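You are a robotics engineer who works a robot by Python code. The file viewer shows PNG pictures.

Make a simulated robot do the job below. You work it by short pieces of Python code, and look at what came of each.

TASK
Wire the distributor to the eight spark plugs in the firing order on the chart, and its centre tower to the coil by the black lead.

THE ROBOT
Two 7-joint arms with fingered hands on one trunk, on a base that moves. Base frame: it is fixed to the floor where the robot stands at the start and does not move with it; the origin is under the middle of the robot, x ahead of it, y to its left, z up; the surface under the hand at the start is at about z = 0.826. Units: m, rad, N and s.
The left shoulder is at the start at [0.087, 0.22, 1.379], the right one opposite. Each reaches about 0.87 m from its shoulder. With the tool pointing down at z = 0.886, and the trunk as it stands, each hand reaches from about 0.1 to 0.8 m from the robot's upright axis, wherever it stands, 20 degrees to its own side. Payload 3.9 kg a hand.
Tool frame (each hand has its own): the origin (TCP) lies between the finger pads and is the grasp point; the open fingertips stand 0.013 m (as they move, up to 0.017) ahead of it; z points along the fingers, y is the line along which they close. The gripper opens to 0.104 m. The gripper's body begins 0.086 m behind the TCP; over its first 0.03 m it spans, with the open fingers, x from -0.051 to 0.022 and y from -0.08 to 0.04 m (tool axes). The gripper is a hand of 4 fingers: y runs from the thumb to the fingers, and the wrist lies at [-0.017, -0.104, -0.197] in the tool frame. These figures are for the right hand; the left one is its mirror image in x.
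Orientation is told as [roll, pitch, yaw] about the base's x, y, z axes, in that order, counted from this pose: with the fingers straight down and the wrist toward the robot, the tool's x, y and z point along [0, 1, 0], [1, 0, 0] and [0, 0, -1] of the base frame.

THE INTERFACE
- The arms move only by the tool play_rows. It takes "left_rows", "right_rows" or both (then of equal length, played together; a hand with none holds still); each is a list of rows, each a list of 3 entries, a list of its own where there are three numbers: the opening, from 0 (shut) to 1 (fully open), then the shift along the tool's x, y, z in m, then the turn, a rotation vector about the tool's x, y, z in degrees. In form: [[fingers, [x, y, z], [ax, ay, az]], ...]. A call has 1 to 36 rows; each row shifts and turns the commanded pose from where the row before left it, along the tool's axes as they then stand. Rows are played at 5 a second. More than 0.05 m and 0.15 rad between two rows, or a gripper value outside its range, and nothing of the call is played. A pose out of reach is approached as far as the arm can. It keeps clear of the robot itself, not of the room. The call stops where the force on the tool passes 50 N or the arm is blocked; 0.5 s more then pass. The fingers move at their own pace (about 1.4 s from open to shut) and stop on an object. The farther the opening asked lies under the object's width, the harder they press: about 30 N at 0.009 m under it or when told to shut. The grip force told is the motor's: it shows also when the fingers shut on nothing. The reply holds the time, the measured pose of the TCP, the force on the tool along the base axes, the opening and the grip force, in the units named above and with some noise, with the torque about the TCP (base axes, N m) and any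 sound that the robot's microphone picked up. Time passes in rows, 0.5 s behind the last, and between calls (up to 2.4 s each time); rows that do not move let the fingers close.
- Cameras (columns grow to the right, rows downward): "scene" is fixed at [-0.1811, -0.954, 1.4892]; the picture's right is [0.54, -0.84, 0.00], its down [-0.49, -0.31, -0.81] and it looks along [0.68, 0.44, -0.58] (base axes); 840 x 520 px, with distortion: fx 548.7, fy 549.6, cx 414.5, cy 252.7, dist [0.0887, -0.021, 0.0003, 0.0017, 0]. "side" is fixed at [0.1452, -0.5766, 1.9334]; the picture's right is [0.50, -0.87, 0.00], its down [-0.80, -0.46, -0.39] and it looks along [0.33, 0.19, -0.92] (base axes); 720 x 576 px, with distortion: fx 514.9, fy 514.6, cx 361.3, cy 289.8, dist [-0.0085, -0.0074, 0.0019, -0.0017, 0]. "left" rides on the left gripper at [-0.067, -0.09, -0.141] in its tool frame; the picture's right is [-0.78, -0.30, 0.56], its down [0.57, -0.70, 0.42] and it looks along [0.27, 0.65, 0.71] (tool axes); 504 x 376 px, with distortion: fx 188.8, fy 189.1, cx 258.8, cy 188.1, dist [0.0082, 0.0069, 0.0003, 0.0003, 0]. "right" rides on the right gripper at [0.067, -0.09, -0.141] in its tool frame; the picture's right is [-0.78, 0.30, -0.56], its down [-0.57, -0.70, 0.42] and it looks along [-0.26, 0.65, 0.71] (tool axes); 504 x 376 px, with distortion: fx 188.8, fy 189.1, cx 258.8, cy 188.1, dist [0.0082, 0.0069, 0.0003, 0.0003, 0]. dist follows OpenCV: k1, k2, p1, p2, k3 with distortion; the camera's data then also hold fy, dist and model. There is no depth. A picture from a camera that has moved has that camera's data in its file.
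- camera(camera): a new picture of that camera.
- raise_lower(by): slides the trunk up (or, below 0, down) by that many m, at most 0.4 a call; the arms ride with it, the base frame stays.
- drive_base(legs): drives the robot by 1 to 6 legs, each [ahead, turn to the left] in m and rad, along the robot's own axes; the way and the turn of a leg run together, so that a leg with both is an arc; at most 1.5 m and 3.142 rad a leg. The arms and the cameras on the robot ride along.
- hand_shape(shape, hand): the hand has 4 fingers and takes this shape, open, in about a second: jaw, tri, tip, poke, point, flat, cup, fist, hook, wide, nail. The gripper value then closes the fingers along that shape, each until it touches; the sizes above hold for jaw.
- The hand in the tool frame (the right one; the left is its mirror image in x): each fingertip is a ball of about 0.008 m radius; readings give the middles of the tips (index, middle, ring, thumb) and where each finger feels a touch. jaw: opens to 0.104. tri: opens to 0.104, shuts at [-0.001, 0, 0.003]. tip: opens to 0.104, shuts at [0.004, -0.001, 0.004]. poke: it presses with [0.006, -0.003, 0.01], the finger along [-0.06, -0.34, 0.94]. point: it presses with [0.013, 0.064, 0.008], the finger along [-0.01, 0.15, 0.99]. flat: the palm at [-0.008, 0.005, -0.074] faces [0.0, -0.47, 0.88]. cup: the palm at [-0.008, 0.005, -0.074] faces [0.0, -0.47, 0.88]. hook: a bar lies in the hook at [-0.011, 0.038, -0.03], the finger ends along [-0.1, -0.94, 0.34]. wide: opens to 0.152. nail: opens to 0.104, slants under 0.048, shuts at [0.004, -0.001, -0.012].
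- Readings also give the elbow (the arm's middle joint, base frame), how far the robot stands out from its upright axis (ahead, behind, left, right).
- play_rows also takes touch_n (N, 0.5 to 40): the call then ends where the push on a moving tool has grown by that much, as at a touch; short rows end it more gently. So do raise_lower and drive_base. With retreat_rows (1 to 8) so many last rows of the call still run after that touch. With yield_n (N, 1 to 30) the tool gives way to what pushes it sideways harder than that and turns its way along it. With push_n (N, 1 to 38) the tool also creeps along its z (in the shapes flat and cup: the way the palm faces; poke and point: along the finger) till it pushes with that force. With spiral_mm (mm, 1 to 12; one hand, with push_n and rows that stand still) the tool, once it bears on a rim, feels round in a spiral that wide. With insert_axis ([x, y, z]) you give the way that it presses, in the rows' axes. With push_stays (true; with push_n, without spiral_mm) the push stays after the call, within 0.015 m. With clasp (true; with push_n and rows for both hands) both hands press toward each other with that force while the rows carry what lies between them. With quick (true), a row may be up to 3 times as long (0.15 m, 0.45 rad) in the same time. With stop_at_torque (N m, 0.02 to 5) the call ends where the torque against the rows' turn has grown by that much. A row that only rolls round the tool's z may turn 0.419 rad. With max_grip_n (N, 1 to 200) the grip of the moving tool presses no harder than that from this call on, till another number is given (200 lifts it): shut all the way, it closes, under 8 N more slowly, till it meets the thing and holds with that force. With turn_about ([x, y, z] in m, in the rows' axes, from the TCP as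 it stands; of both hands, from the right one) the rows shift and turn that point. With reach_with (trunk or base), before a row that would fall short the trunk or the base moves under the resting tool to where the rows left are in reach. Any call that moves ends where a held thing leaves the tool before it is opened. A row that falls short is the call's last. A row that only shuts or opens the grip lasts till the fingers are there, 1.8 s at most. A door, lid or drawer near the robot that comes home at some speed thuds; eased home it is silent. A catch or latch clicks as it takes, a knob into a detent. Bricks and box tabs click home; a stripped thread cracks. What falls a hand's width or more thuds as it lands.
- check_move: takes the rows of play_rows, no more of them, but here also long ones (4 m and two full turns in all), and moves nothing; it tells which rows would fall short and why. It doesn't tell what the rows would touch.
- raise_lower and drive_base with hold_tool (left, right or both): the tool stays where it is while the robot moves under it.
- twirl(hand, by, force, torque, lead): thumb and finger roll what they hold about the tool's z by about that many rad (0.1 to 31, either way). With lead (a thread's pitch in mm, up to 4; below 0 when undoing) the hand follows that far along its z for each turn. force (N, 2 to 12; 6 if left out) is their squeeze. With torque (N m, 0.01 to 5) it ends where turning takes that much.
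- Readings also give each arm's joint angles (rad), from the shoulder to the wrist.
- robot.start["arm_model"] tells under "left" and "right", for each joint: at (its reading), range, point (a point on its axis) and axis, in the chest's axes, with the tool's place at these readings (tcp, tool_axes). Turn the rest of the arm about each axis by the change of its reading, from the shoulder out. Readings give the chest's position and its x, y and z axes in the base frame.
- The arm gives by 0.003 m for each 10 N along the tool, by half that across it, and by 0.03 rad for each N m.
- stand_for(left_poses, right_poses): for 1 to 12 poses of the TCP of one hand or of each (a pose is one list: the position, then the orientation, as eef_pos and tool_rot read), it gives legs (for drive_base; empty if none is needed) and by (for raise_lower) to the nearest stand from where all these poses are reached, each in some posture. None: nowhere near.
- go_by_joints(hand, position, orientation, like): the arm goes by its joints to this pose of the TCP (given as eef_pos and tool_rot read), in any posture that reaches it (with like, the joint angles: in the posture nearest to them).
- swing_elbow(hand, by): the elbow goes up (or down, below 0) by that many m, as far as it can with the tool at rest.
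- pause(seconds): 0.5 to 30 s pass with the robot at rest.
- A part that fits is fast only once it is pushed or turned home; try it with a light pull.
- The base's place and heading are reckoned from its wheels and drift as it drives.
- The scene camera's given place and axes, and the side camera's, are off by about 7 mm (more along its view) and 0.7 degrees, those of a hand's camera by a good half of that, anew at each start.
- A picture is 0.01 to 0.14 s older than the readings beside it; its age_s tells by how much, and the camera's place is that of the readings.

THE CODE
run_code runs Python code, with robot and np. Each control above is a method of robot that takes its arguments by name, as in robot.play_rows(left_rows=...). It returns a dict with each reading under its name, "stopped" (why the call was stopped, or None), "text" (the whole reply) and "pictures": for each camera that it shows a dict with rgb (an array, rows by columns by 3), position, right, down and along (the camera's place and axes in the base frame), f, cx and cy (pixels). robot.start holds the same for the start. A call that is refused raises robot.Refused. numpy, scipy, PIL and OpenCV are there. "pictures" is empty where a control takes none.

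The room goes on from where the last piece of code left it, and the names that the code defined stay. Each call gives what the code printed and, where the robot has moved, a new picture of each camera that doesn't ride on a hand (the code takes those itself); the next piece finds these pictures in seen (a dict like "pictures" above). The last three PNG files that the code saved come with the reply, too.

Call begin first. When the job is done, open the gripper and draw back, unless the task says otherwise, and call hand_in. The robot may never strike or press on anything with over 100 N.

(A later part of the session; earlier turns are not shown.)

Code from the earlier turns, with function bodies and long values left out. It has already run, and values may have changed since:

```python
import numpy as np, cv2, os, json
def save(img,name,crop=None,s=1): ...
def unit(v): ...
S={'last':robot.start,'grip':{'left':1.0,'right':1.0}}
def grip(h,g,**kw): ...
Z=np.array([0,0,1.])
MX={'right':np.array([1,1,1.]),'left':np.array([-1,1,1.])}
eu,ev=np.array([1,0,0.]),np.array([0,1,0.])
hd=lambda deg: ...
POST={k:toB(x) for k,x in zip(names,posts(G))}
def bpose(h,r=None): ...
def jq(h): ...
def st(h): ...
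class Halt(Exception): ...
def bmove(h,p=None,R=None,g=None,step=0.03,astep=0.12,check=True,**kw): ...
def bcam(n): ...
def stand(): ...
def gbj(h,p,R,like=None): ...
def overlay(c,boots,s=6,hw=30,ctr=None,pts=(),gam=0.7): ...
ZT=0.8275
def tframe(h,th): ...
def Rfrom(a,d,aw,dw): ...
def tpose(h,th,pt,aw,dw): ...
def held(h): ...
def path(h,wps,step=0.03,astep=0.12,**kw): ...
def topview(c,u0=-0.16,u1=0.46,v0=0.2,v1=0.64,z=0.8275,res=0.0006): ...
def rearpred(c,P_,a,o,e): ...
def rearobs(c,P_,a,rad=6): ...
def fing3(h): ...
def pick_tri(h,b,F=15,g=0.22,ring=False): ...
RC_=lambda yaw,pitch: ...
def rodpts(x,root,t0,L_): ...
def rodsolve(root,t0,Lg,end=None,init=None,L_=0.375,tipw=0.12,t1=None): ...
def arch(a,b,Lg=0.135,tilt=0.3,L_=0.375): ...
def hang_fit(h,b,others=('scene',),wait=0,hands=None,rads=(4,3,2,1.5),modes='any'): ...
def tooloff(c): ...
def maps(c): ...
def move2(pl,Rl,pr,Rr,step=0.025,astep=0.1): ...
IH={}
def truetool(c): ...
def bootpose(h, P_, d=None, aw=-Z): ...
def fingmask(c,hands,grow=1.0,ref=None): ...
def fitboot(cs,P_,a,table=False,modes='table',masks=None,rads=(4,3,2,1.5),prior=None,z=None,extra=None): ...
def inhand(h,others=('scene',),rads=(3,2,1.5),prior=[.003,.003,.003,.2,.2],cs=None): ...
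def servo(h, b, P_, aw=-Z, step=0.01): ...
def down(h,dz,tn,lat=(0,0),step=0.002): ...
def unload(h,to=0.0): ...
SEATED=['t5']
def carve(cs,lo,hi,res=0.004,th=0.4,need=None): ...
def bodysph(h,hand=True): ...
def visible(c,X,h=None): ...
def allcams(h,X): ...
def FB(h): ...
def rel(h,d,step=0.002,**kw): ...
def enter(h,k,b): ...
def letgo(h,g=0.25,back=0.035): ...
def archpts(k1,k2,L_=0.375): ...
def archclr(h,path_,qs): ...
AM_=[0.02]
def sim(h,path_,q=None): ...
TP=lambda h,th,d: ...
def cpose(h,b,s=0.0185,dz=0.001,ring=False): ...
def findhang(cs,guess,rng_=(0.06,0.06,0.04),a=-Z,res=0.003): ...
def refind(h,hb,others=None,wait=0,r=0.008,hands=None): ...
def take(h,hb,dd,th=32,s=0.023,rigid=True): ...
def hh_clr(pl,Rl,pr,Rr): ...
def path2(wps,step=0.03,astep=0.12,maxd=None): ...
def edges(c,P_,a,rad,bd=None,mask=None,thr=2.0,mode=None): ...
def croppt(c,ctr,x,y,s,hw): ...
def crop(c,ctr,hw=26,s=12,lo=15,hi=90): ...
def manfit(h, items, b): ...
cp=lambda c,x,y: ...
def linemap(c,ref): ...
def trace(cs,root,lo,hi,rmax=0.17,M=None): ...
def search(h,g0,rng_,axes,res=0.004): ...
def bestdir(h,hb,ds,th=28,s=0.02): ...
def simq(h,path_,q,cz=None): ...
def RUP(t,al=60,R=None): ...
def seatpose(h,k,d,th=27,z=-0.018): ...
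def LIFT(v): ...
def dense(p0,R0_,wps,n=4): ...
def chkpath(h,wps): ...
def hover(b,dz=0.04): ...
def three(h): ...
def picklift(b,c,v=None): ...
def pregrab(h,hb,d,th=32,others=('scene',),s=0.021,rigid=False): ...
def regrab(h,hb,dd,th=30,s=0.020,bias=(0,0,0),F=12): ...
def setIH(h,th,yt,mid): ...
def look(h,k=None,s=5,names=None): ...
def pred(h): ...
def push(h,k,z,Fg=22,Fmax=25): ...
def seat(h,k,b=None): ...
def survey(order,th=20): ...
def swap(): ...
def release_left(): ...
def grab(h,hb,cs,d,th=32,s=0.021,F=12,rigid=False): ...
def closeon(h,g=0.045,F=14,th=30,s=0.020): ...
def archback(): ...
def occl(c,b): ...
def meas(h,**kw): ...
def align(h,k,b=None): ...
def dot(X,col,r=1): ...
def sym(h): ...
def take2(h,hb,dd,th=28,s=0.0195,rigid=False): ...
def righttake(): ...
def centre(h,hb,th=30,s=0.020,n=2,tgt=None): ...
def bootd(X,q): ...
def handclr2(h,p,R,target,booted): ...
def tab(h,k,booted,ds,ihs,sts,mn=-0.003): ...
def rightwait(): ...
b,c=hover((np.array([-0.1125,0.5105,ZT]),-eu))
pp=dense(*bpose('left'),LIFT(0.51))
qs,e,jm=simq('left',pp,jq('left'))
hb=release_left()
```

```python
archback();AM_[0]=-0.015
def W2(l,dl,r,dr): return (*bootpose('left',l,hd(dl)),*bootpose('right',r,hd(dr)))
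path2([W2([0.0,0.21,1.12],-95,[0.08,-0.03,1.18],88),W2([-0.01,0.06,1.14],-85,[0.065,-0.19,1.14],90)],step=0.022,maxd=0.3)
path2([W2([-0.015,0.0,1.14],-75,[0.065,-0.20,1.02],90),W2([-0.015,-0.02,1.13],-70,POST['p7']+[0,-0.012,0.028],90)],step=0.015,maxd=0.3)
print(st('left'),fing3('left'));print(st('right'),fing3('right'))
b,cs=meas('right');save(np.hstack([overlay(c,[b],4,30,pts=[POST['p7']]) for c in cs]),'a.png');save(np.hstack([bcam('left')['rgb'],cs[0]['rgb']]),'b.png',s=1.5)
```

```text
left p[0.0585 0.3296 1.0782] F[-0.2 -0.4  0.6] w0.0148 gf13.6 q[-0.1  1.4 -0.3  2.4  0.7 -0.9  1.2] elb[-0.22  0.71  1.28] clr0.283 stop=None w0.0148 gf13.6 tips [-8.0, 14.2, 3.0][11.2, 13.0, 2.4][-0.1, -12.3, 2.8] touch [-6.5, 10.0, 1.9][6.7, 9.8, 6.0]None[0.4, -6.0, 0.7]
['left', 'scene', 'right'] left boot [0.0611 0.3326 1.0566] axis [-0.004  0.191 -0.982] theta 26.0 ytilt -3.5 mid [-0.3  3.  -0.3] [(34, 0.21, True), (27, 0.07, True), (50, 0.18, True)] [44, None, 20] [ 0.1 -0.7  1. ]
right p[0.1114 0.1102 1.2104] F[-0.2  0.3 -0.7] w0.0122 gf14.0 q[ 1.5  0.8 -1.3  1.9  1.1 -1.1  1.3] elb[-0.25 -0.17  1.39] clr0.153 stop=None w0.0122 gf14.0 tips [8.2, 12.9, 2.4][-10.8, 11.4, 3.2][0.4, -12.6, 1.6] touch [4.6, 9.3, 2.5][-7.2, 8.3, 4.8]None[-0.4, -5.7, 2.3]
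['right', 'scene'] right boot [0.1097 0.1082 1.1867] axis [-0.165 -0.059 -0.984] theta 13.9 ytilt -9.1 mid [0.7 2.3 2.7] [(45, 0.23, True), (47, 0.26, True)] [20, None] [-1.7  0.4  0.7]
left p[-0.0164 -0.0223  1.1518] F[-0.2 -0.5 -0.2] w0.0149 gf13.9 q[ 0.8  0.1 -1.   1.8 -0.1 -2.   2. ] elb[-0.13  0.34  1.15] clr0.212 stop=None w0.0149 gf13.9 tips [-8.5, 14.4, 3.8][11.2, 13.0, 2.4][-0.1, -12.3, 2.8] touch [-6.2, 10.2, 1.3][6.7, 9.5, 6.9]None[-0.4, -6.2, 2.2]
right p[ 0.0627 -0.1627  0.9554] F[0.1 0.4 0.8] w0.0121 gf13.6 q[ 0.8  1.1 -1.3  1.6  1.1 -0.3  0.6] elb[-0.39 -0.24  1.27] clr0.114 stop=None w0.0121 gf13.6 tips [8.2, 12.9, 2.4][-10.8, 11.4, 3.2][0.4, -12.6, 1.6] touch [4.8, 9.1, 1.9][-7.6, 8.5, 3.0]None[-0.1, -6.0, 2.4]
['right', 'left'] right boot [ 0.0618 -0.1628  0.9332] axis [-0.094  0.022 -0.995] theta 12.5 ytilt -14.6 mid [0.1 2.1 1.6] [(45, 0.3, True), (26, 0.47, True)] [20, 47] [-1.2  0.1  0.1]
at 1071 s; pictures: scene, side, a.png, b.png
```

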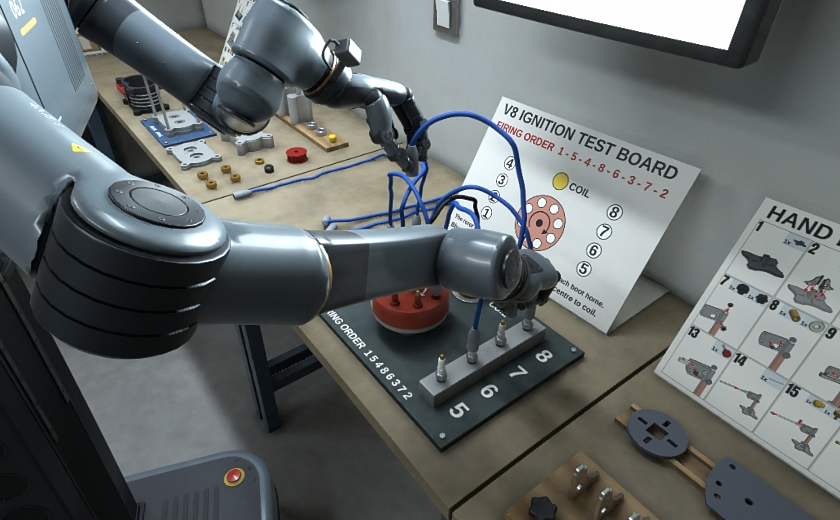

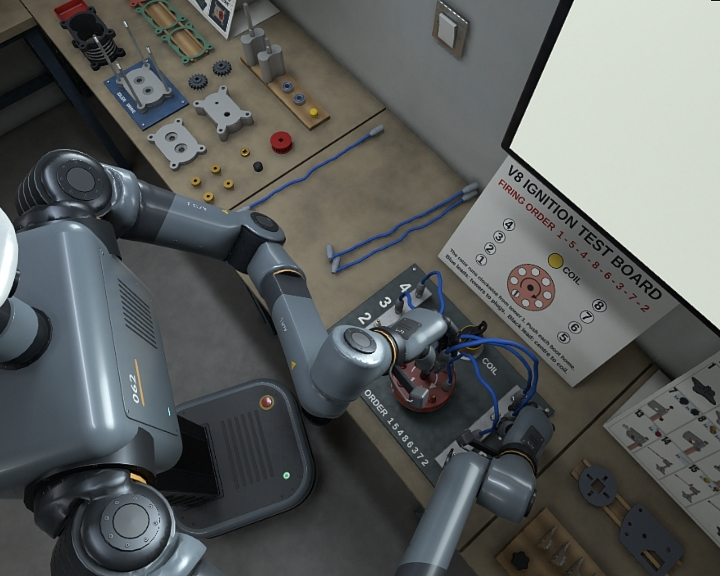

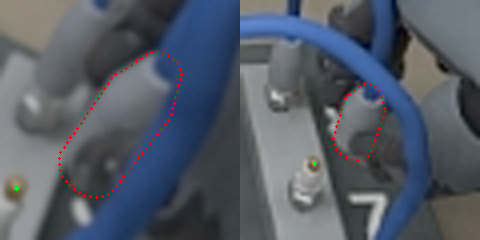

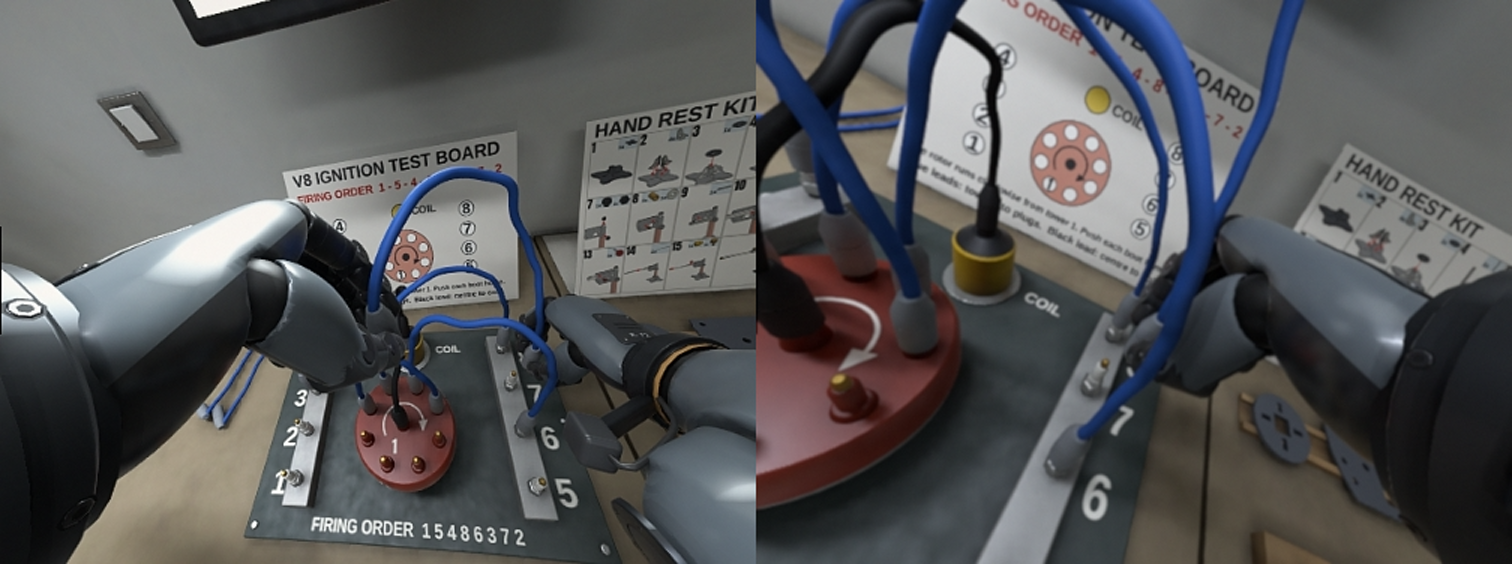

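```python
AM_[0]=-0.03
b=align('right','p7',b);print((b[0]-POST['p7']).round(4),st('right'),fing3('right'));b2,cs=look('right','p7',names=('left','scene'))
```

```text
['right', 'left'] right boot [ 0.0673 -0.1493  0.9196] axis [ 0.042 -0.002 -0.999] theta 12.7 ytilt -11.8 mid [-0.2  2.7  1.1] [(43, 0.28, True), (24, 0.23, True)] [25, 45] [ 0.2 -0.6 -1. ]
['right', 'left'] right boot [ 0.0651 -0.1504  0.9175] axis [-0.001 -0.005 -1.   ] theta 13.0 ytilt -12.1 mid [1.1 3.5 2.6] [(47, 0.33, True), (24, 0.17, True)] [26, 44] [-1.6 -0.   0.1]
[ 0.0002 -0.0004  0.0118] right p[ 0.0616 -0.15    0.9404] F[ 0.4  0.  -0.5] w0.0109 gf14.2 q[ 0.7  1.1 -1.2  1.6  0.9 -0.3  0.7] elb[-0.4  -0.23  1.24] clr0.090 stop=None w0.0109 gf14.2 tips [8.3, 14.1, 4.0][-10.8, 11.4, 3.2][-0.1, -11.0, 2.4] touch [4.7, 9.4, 2.5][-7.6, 7.9, 4.7]None[0.2, -6.3, 1.7]
pred [ 0.065  -0.1504  0.9176] [-0.001 -0.005 -1.   ] [ 0.0001 -0.0004  0.0119] 26
at 1078 s; pictures: scene, side, b.png, a.png
```

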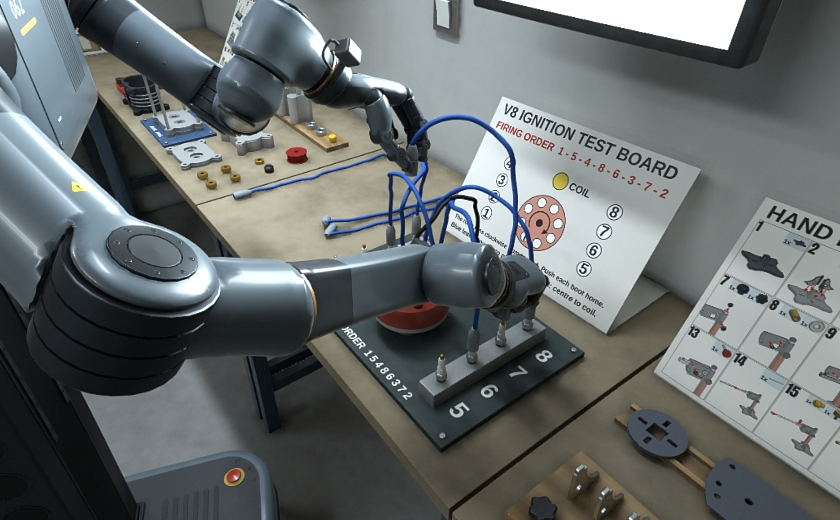

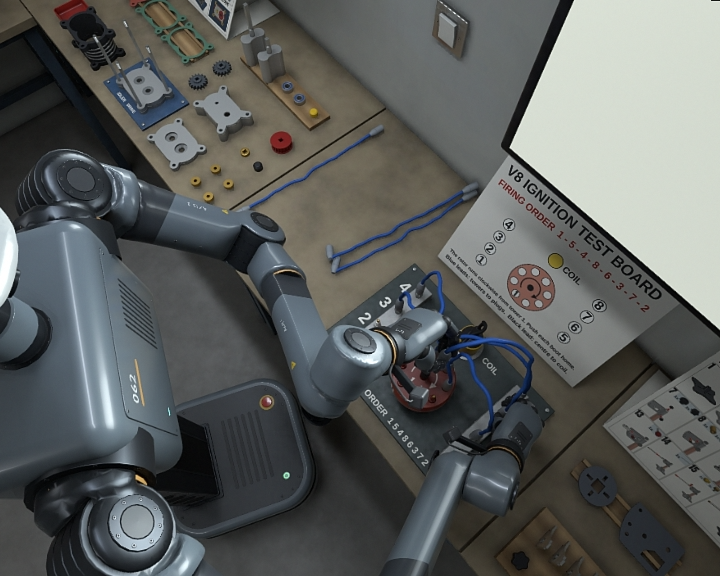

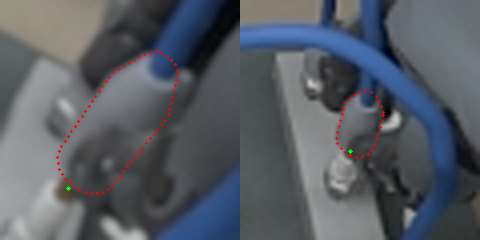

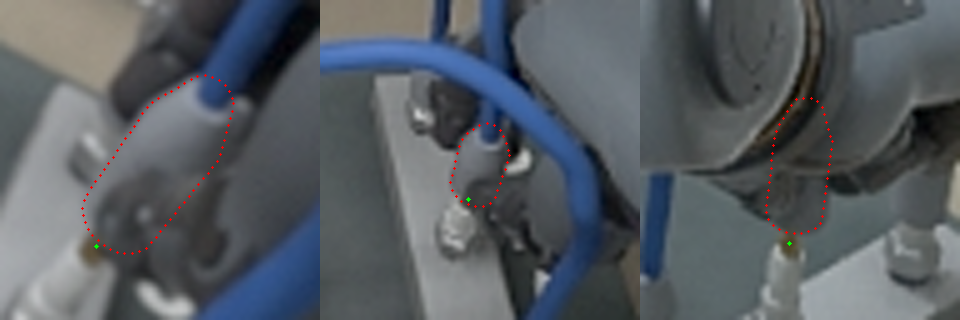

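```python
def finish(h,k,b):
    p,R=bpose(h);print('handclr',handclr2(h,p-[0,0,b[0][2]-POST[k][2]+0.018],R,k,SEATED))
    z=enter(h,k,b)
    if z>-0.004: raise Halt('did not enter')
    ok=push(h,k,z);save(np.hstack(S['im']),'a.png');print(fing3(h))
    if not ok: raise Halt('not seated')
    SEATED.append(k)
finish('right','p7',b);print(fing3('left'))
```

```text
handclr (np.float64(-0.001869412999779465), 'p6', 31)
entered to -0.0096 [-0.3 -0.3  0.3] []
 push z -0.0130 [0.2 0.9 6.9] []
 push z -0.0156 [-1.2 -0.  10.5] []
 push z -0.0188 [-2.8 -0.7 16.3] []
 push z -0.0219 [-1.1 -1.  14.5] ['heard: snap']
 unload [2.1 1.1 1.6]
 pull [ 2.7  0.9 -4.5] rise 0.0009 unload [-0.9 -1.2  1.6]
w0.0083 gf22.4 tips [7.8, 14.6, 4.1][-10.4, 10.9, 4.7][-0.6, -9.9, 2.0] touch [6.6, 11.4, 2.5][-6.5, 8.0, 7.1]None[0.2, -5.5, 3.0]
w0.0136 gf14.6 tips [-9.2, 13.5, 3.4][10.6, 12.7, 2.6][0.0, -12.9, 1.4] touch [-4.9, 8.4, 0.7][7.5, 9.2, 3.6]None[0.6, -6.8, 3.9]
at 1098 s; pictures: scene, side, a.png
```

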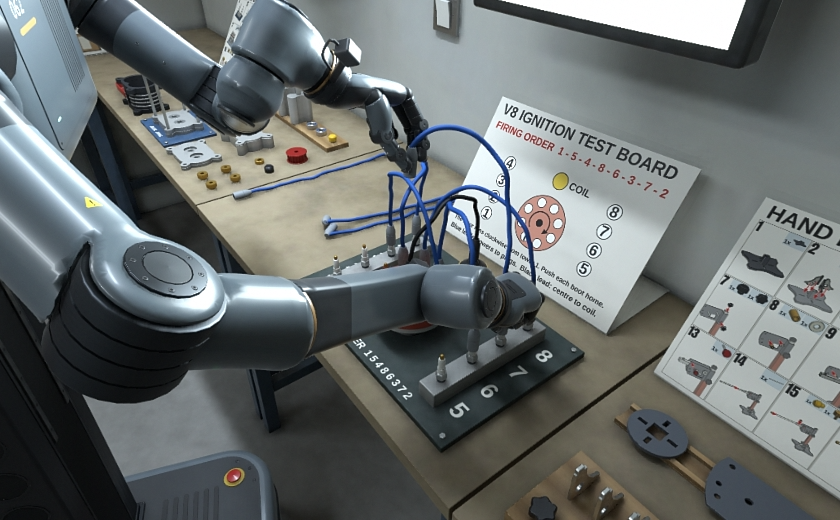

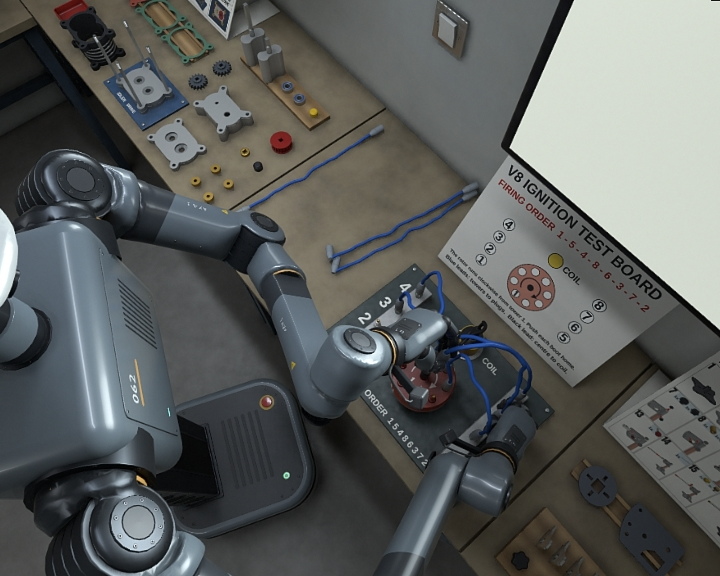

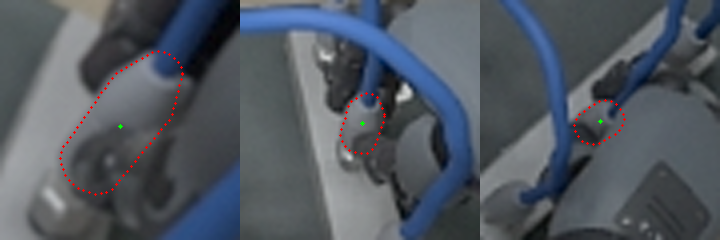

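```python
grip('right',0.22);p,R=bpose('right')
path('right',[(p+[0,-0.025,0.015],R),(p+[-0.01,-0.08,0.06],R)],0.015);print(st('right'))
path('right',[([-0.04,-0.31,1.03],TP('right',25,70)),([-0.15,-0.33,0.98],TP('right',45,40))],0.025);print(st('right'))
b,cs=meas('left');save(np.hstack([overlay(c,[b],4,30) for c in cs]),'a.png')
s0=stand();ih=IH['left'];a=ih[1]*MX['left'];cur=(np.degrees(np.arctan2(-a[0],a[2])),np.degrees(np.arcsin(a[1])),tuple((ih[0]-0.021*ih[1])*MX['left']*1000))
tab('left','t7',SEATED,list(range(-50,-9,5)),[cur],[s0,s0[:3]+(1.30,),s0[:3]+(1.26,),s0[:3]+(1.22,),(s0[0],s0[1]-0.15,s0[2],1.28)],mn=-0.006)
```

```text
right p[ 0.0498 -0.2318  0.9689] F[ 0.8  0.1 -0.2] w0.0213 gf0.1 q[ 1.   1.2 -1.4  1.5  1.8 -0.2 -0.1] elb[-0.39 -0.25  1.31] clr0.148 stop=None
right p[-0.1479 -0.3278  0.9779] F[0.1 0.4 0.1] w0.0213 gf0.0 q[-0.1  1.6 -0.5  1.8  2.7 -0.1 -0.2] elb[-0.57 -0.25  1.34] clr0.216 stop=None
['left', 'scene'] left boot [-0.0187 -0.0227  1.129 ] axis [-0.151 -0.068 -0.986] theta 25.3 ytilt -12.9 mid [-2.   2.3  2.3] [(35, 0.44, True), (46, 0.25, True)] [49, None] [-0.3  1.5  0.2]
t7 left (np.float64(25.257909459373156), np.float64(-12.918204900004444)) -50 0 ('c', 41) [0.002 0.151] [ 0.13  0.14  0.12 -1.01  0.14]
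t7 left (np.float64(25.257909459373156), np.float64(-12.918204900004444)) -45 2 ('c', 41) [0.004 0.153] [ 0.14  0.12 -1.01 -1.02  0.07]
t7 left (np.float64(25.257909459373156), np.float64(-12.918204900004444)) -40 4 ('t6', 1) [0.006 0.148] [ 0.13 -1.01 -1.02 -1.03 -0.23]
t7 left (np.float64(25.257909459373156), np.float64(-12.918204900004444)) -35 5 ('t6', 0) [0.008 0.142] [-1.01 -1.02 -1.03 -1.04 -0.38]
t7 left (np.float64(25.257909459373156), np.float64(-12.918204900004444)) -30 6 ('t6', 0) [0.009 0.137] [-1.02 -1.01  0.12  0.15  0.13]
t7 left (np.float64(25.257909459373156), np.float64(-12.918204900004444)) -25 7 ('t6', 0) [0.009 0.128] [-1.04 -1.02 -1.01  0.12  0.12]
t7 left (np.float64(25.257909459373156), np.float64(-12.918204900004444)) -20 8 ('t6', 0) [0.01  0.125] [-1.04 -1.05 -1.02 -1.01  0.2 ]
t7 left (np.float64(25.257909459373156), np.float64(-12.918204900004444)) -15 9 ('t6', 0) [0.011 0.111] [-1.06 -1.06 -1.07 -1.06  0.18]
t7 left (np.float64(25.257909459373156), np.float64(-12.918204900004444)) -10 10 ('t6', 0) [0.012 0.103] [-1.08 -1.07 -1.06 -1.05  0.17]
at 1109 s; pictures: scene, side, a.png
```

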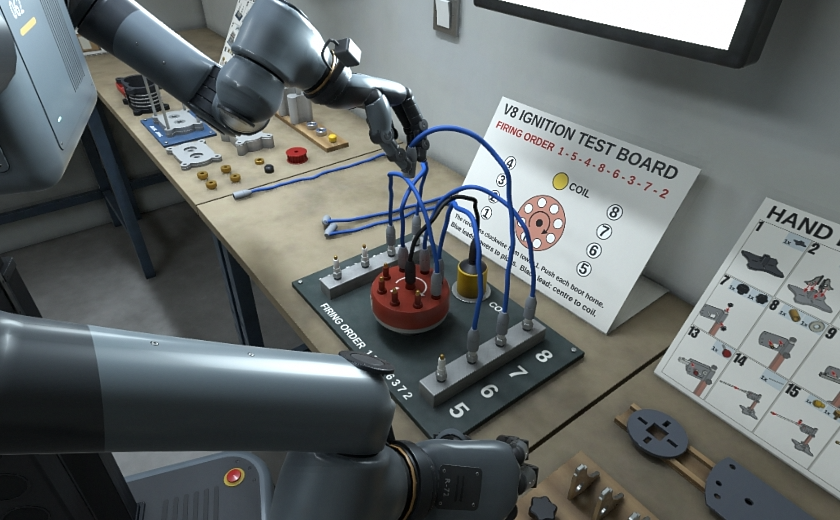

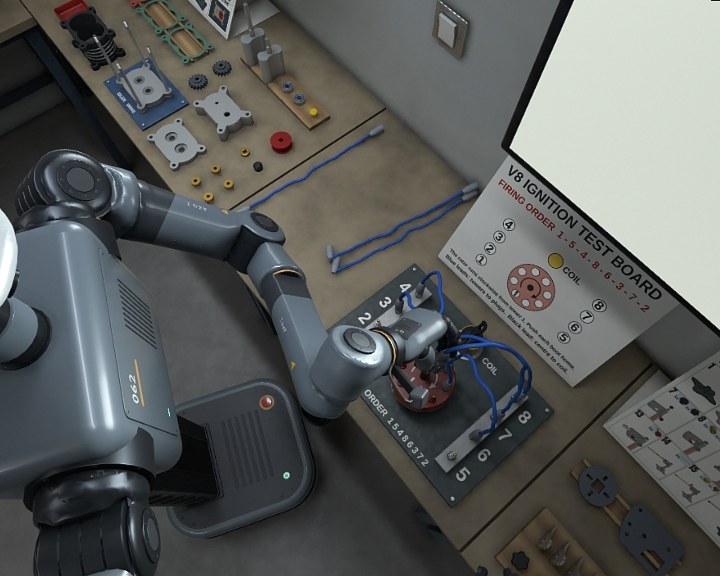

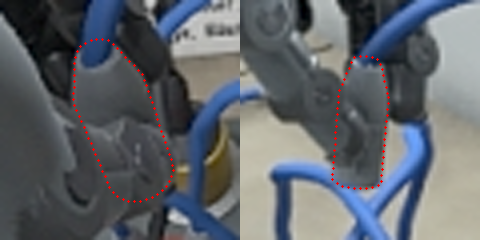

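```python
for d in(-55,-50,-45,-40):
    W=[bootpose('left',[-0.05,-0.055,1.08],hd(min(d,-55))),bootpose('left',[-0.035,-0.05,1.0],hd(d)),bootpose('left',POST['t7']+[0,0,0.025],hd(d)),bootpose('left',POST['t7']+[0,0,-0.022],hd(d))]
    pp=dense(*bpose('left'),W);qs,e,jm=simq('left',pp,jq('left'));print(d,qs[-1].round(2),round(e,4),round(jm,2),np.round(archclr('left',pp,qs),3),chkpath('left',W).split('\n')[0][:230])
```

```text
-55 [ 0.55 -0.25 -1.15  1.01 -0.54 -1.65  2.34] 0.0004 0.02 [0.   0.16] every row is in reach
-50 [ 0.58 -0.31 -1.12  0.91 -0.53 -1.69  2.4 ] 0.0004 0.02 [0.002 0.159] every row is in reach
-45 [ 0.62 -0.38 -1.08  0.79 -0.52 -1.72  2.47] 0.0004 0.02 [0.004 0.154] every row is in reach
-40 [ 0.76 -0.38 -1.23  0.72 -0.23 -1.8   2.61] 0.001 0.02 [0.006 0.147] every row is in reach
at 1112 s; pictures: scene, side
```

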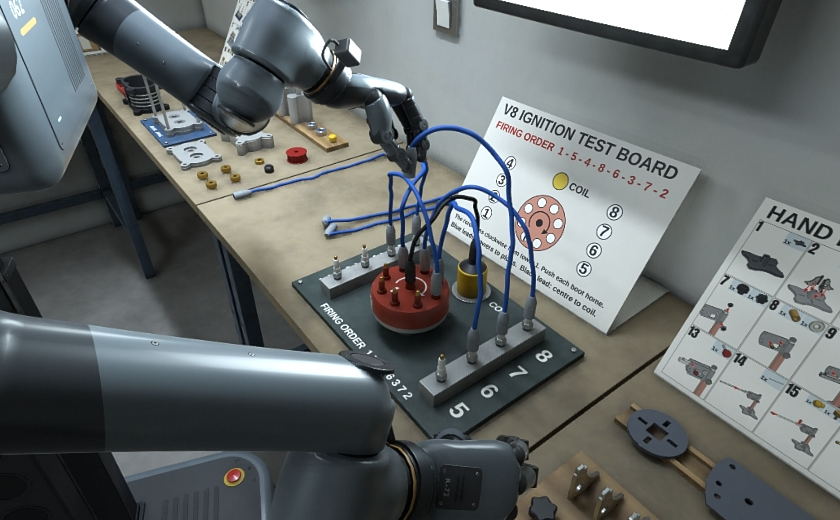

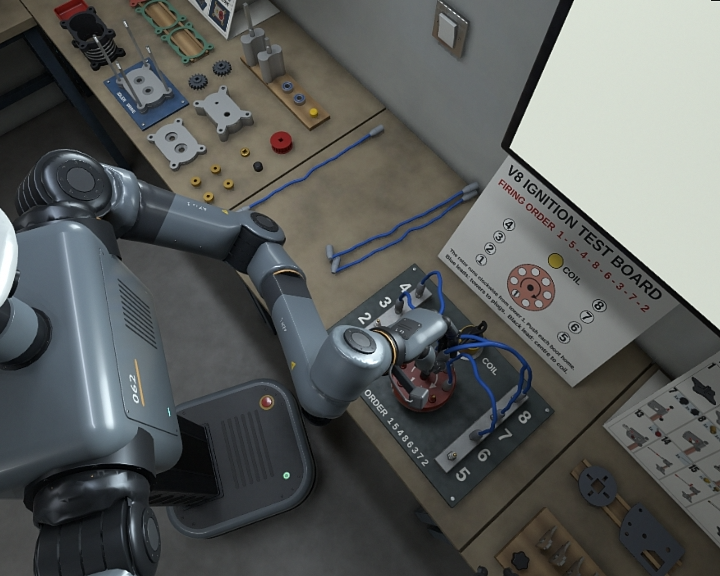

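```python
path('left',[bootpose('left',[-0.05,-0.055,1.08],hd(-55)),bootpose('left',[-0.035,-0.052,1.0],hd(-46)),bootpose('left',POST['t7']+[-0.003,-0.002,0.025],hd(-46))],0.015)
print(st('left'),fing3('left'));b,cs=meas('left');save(np.hstack([overlay(c,[b],4,30,pts=[POST['t7']]) for c in cs]),'a.png');save(cs[0]['rgb'],'b.png',s=1.5)
```

```text
left p[-0.0239 -0.0472  0.9841] F[ 0.3 -0.2 -0.8] w0.0143 gf14.1 q[ 1.3 -0.1 -1.8  1.2  0.7 -1.9  3. ] elb[-0.12  0.25  1.25] clr0.130 stop=None w0.0143 gf14.1 tips [-8.7, 13.0, 3.3][11.4, 12.4, 2.2][-0.4, -12.6, 2.5] touch [-4.6, 8.8, 0.6][7.0, 9.3, 3.0]None[-1.2, -7.4, 2.9]
['left', 'scene'] left boot [-0.0219 -0.0461  0.9629] axis [ 0.096 -0.008 -0.995] theta 21.5 ytilt -9.3 mid [0.1 1.9 1.4] [(41, 0.29, True), (34, 0.32, True)] [31, None] [-0.4  1.   0. ]
at 1118 s; pictures: scene, side, a.png, b.png
```

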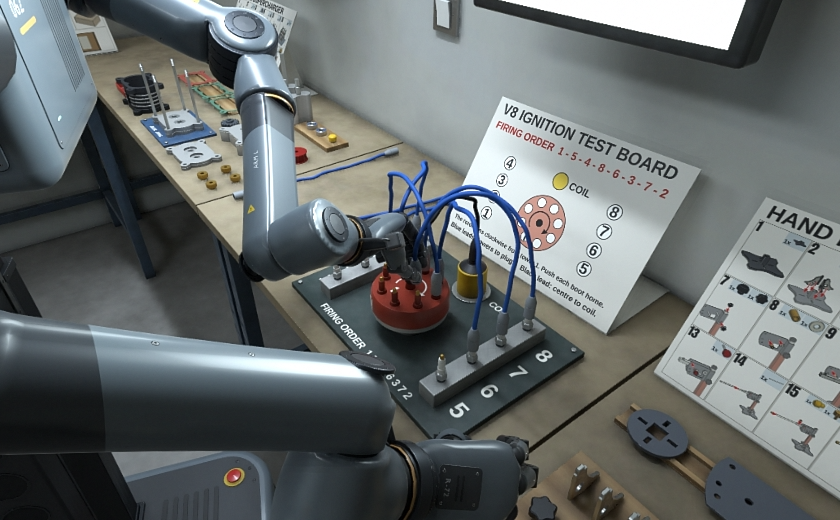

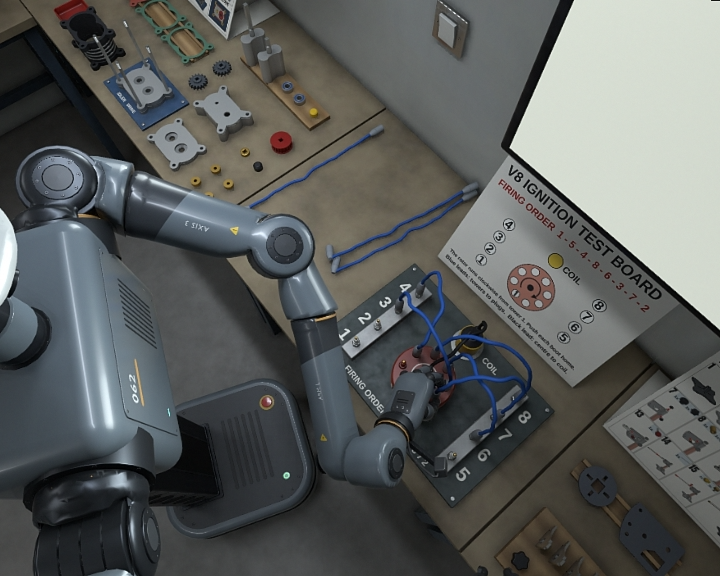

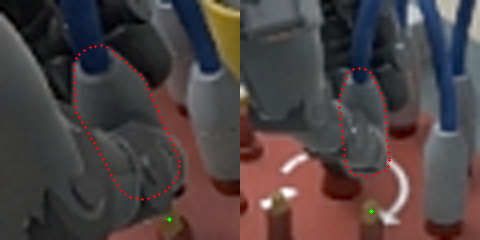

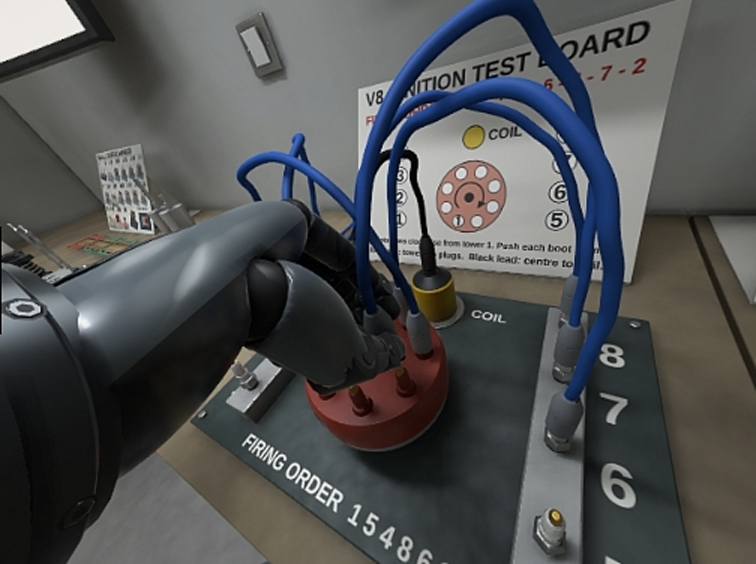

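```python
for d in(-50,-45,-40,-35,-30):
  for tl in(0,0.05):
    aw=unit(np.array([tl,0,-1.]))
    W=[bootpose('left',POST['t7']+[0,0,0.012],hd(d),aw),bootpose('left',POST['t7']+[0,0,-0.02],hd(d),aw)]
    pp=dense(*bpose('left'),W);qs,e,jm=simq('left',pp,jq('left'));hc=handclr2('left',*W[1],'t7',SEATED);print(d,tl,qs[-1].round(2),round(e,4),round(hc[0],4),hc[1:],chkpath('left',W).split('\n')[0][:150])
```

```text
-50 0 [ 1.26 -0.09 -1.8   1.19  0.7  -1.72  2.91] 0.0002 -0.0027 ('c', 41) every row is in reach
-50 0.05 [ 1.25 -0.11 -1.83  1.17  0.68 -1.74  2.94] 0.0003 -0.0009 ('c', 41) every row is in reach
-45 0 [ 1.24 -0.14 -1.77  1.09  0.73 -1.75  2.93] 0.0003 -0.0008 ('c', 41) every row is in reach
-45 0.05 [ 1.24 -0.16 -1.8   1.08  0.71 -1.77  2.96] 0.0003 0.0012 ('c', 41) every row is in reach
-40 0 [ 1.24 -0.2  -1.75  0.99  0.77 -1.78  2.95] 0.0004 0.0015 ('c', 41) every row is in reach
-40 0.05 [ 1.23 -0.22 -1.79  0.97  0.75 -1.79  2.98] 0.0004 0.0035 ('c', 41) every row is in reach
-35 0 [ 1.23 -0.27 -1.74  0.87  0.8  -1.8   2.96] 0.0005 0.0041 ('c', 41) left hand would fall short: row 2 (row 2: the arm would meet the robot's body; short by 0.01 m and 0.0 rad; the last pose is in reach with the trunk m
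-35 0.05 [ 1.19 -0.3  -1.74  0.83  0.73 -1.81  2.98] 0.0005 0.0061 ('c', 41) left hand would fall short: row 2 (row 2: the arm would meet the robot's body; short by 0.018 m and 0.0 rad; the last pose is in reach with the trunk 
-30 0 [ 1.21 -0.37 -1.72  0.69  0.82 -1.8   2.96] 0.0004 0.0062 ('c', 9) left hand would fall short: row 2 (row 2: the arm would meet the robot's body; short by 0.034 m and 0.035 rad; the last pose is in reach with the trun
-30 0.05 [ 1.19 -0.38 -1.73  0.68  0.77 -1.81  2.98] 0.0008 0.0073 ('c', 9) left hand would fall short: row 1, 2 (row 1: the arm would meet the robot's body; short by 0.003 m and 0.052 rad; the last pose is in reach with the t
at 1118 s; pictures: scene, side
```

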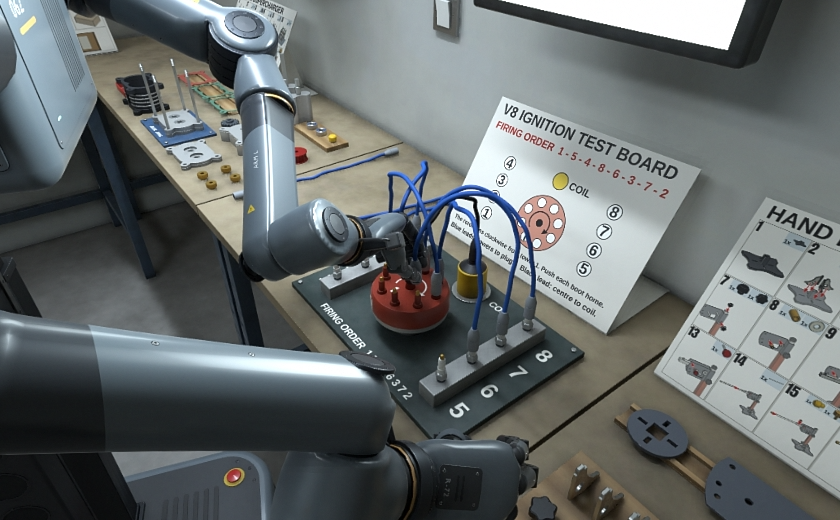

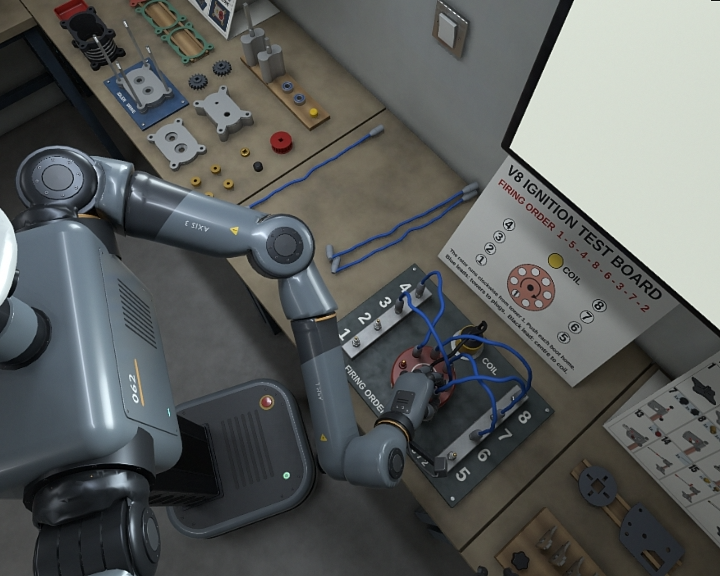

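```python
p,R=bootpose('left',POST['t7']+[0,0,0.014],hd(-42),unit(np.array([0.02,0,-1.])));off=tooloff(cs[0])[0];bmove('left',p-off,R,step=0.008,check=False)
b,cs=meas('left',rads=(3,2,1.5),prior=[.0012,.0012,.0012,.05,.05]);print((b[0]-POST['t7']).round(4),st('left'))
save(np.hstack([overlay(c,[b],4,30,pts=[POST['t7']]) for c in cs]),'b.png')
if np.linalg.norm((b[0]-POST['t7'])[:2])<0.003 and b[1][2]<-0.996: finish('left','t7',b)
```

```text
['left'] left boot [-0.0178 -0.0457  0.948 ] axis [ 0.018 -0.06  -0.998] theta 18.8 ytilt -11.7 mid [0.5 0.8 2.8] [(48, 0.3, True)] [25] [-0.2  2.4 -1. ]
[ 0.0006 -0.0013  0.0126] left p[-0.0184 -0.0449  0.9707] F[ 0.1 -1.   0.2] w0.0136 gf13.8 q[ 1.3 -0.1 -1.7  1.1  0.8 -1.8  2.9] elb[-0.13  0.24  1.24] clr0.121 stop=None
handclr (np.float64(-0.0001364139513058693), 'c', 41)
entered to -0.0017 [-0.9  0.3  0.5] []
Traceback (most recent call last):
  File "code159", line 4, in <module>
    if np.linalg.norm((b[0]-POST['t7'])[:2])<0.003 and b[1][2]<-0.996: finish('left','t7',b)
                                                                       ~~~~~~^^^^^^^^^^^^^^^
  File "code154", line 4, in finish
    if z>-0.004: raise Halt('did not enter')
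                 ^^^^^^^^^^^^^^^^^^^^^^^^^^^
Halt: did not enter
at 1122 s; pictures: scene, side, b.png
```

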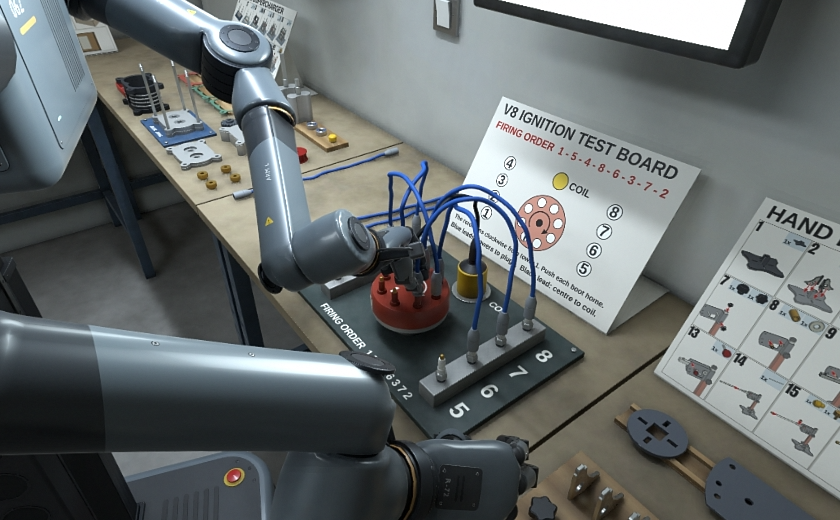

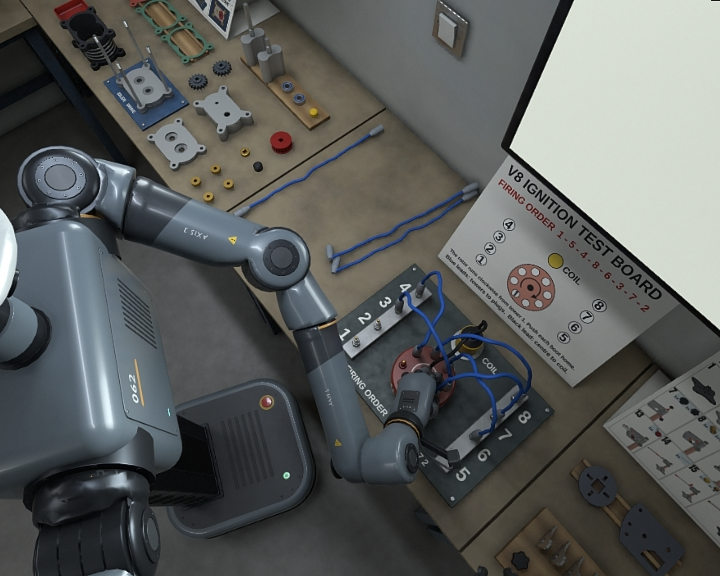

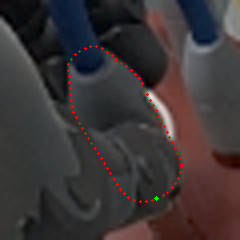

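```python
print(st('left'),fing3('left'),S['last']['left_ft_torque']);b,cs=look('left','t7',s=6,names=('scene','right','side'));save(cs[2]['rgb'],'b.png',s=1.5)
```

```text
left p[-0.0188 -0.044   0.9564] F[-0.9  0.3  0.5] w0.0122 gf13.8 q[ 1.3 -0.2 -1.7  1.1  0.7 -1.8  2.9] elb[-0.13  0.24  1.23] clr0.107 stop=stopped in row 10 (left hand): the force on the tool changed by as much as was asked; the commanded pose now lies on the row's line, as far along as the tool got w0.0122 gf13.8 tips [-8.5, 14.2, 3.0][11.0, 12.6, 3.9][0.5, -10.4, 2.2] touch [-4.6, 9.0, 0.4][7.9, 9.1, 4.3]None[0.4, -6.8, 1.6] [0.03, -0.02, -0.01]
pred [-0.0168 -0.0443  0.9325] [ 0.023 -0.062 -0.998] [ 0.0016  0.0001 -0.0029] 28
at 1122 s; pictures: a.png, b.png
```

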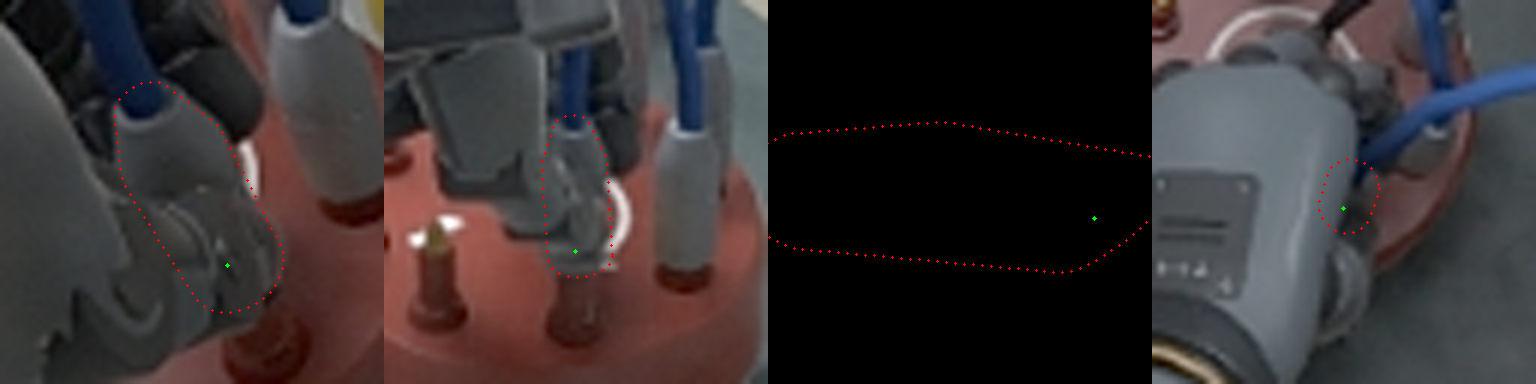

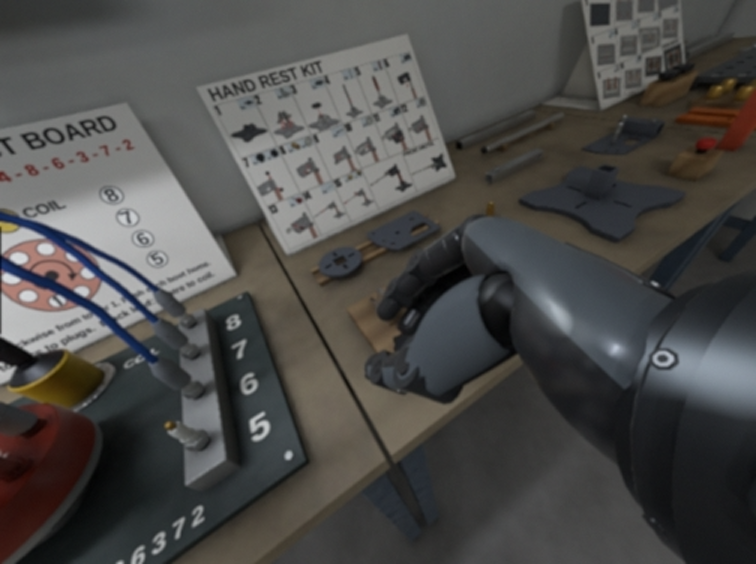

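```python
p0,_=bpose('left');r,hh=rel('left',[0.0004,0.0008,-0.008],0.001,touch_n=7);print(hh,(bpose('left')[0]-p0).round(4),st('left'),fing3('left'));b,cs=look('left','t7',s=6,names=('scene',))
```

```text
[] [ 0.0001 -0.0001 -0.0003] left p[-0.0187 -0.044   0.9561] F[-0.4 -0.5  1.6] w0.0124 gf13.8 q[ 1.3 -0.2 -1.7  1.1  0.7 -1.8  2.9] elb[-0.14  0.24  1.23] clr0.107 stop=stopped in row 7 (left hand): the force on the tool changed by as much as was asked; the commanded pose now lies on the row's line, as far along as the tool got w0.0124 gf13.8 tips [-8.5, 14.2, 3.0][11.0, 12.6, 3.9][0.5, -10.4, 2.2] touch [-4.9, 10.4, 0.8][7.6, 8.8, 4.2]None[-0.5, -5.4, 2.1]
pred [-0.0169 -0.0445  0.9322] [ 0.023 -0.062 -0.998] [ 0.0015 -0.0001 -0.0032] 28
at 1124 s; pictures: scene, side, a.png
```

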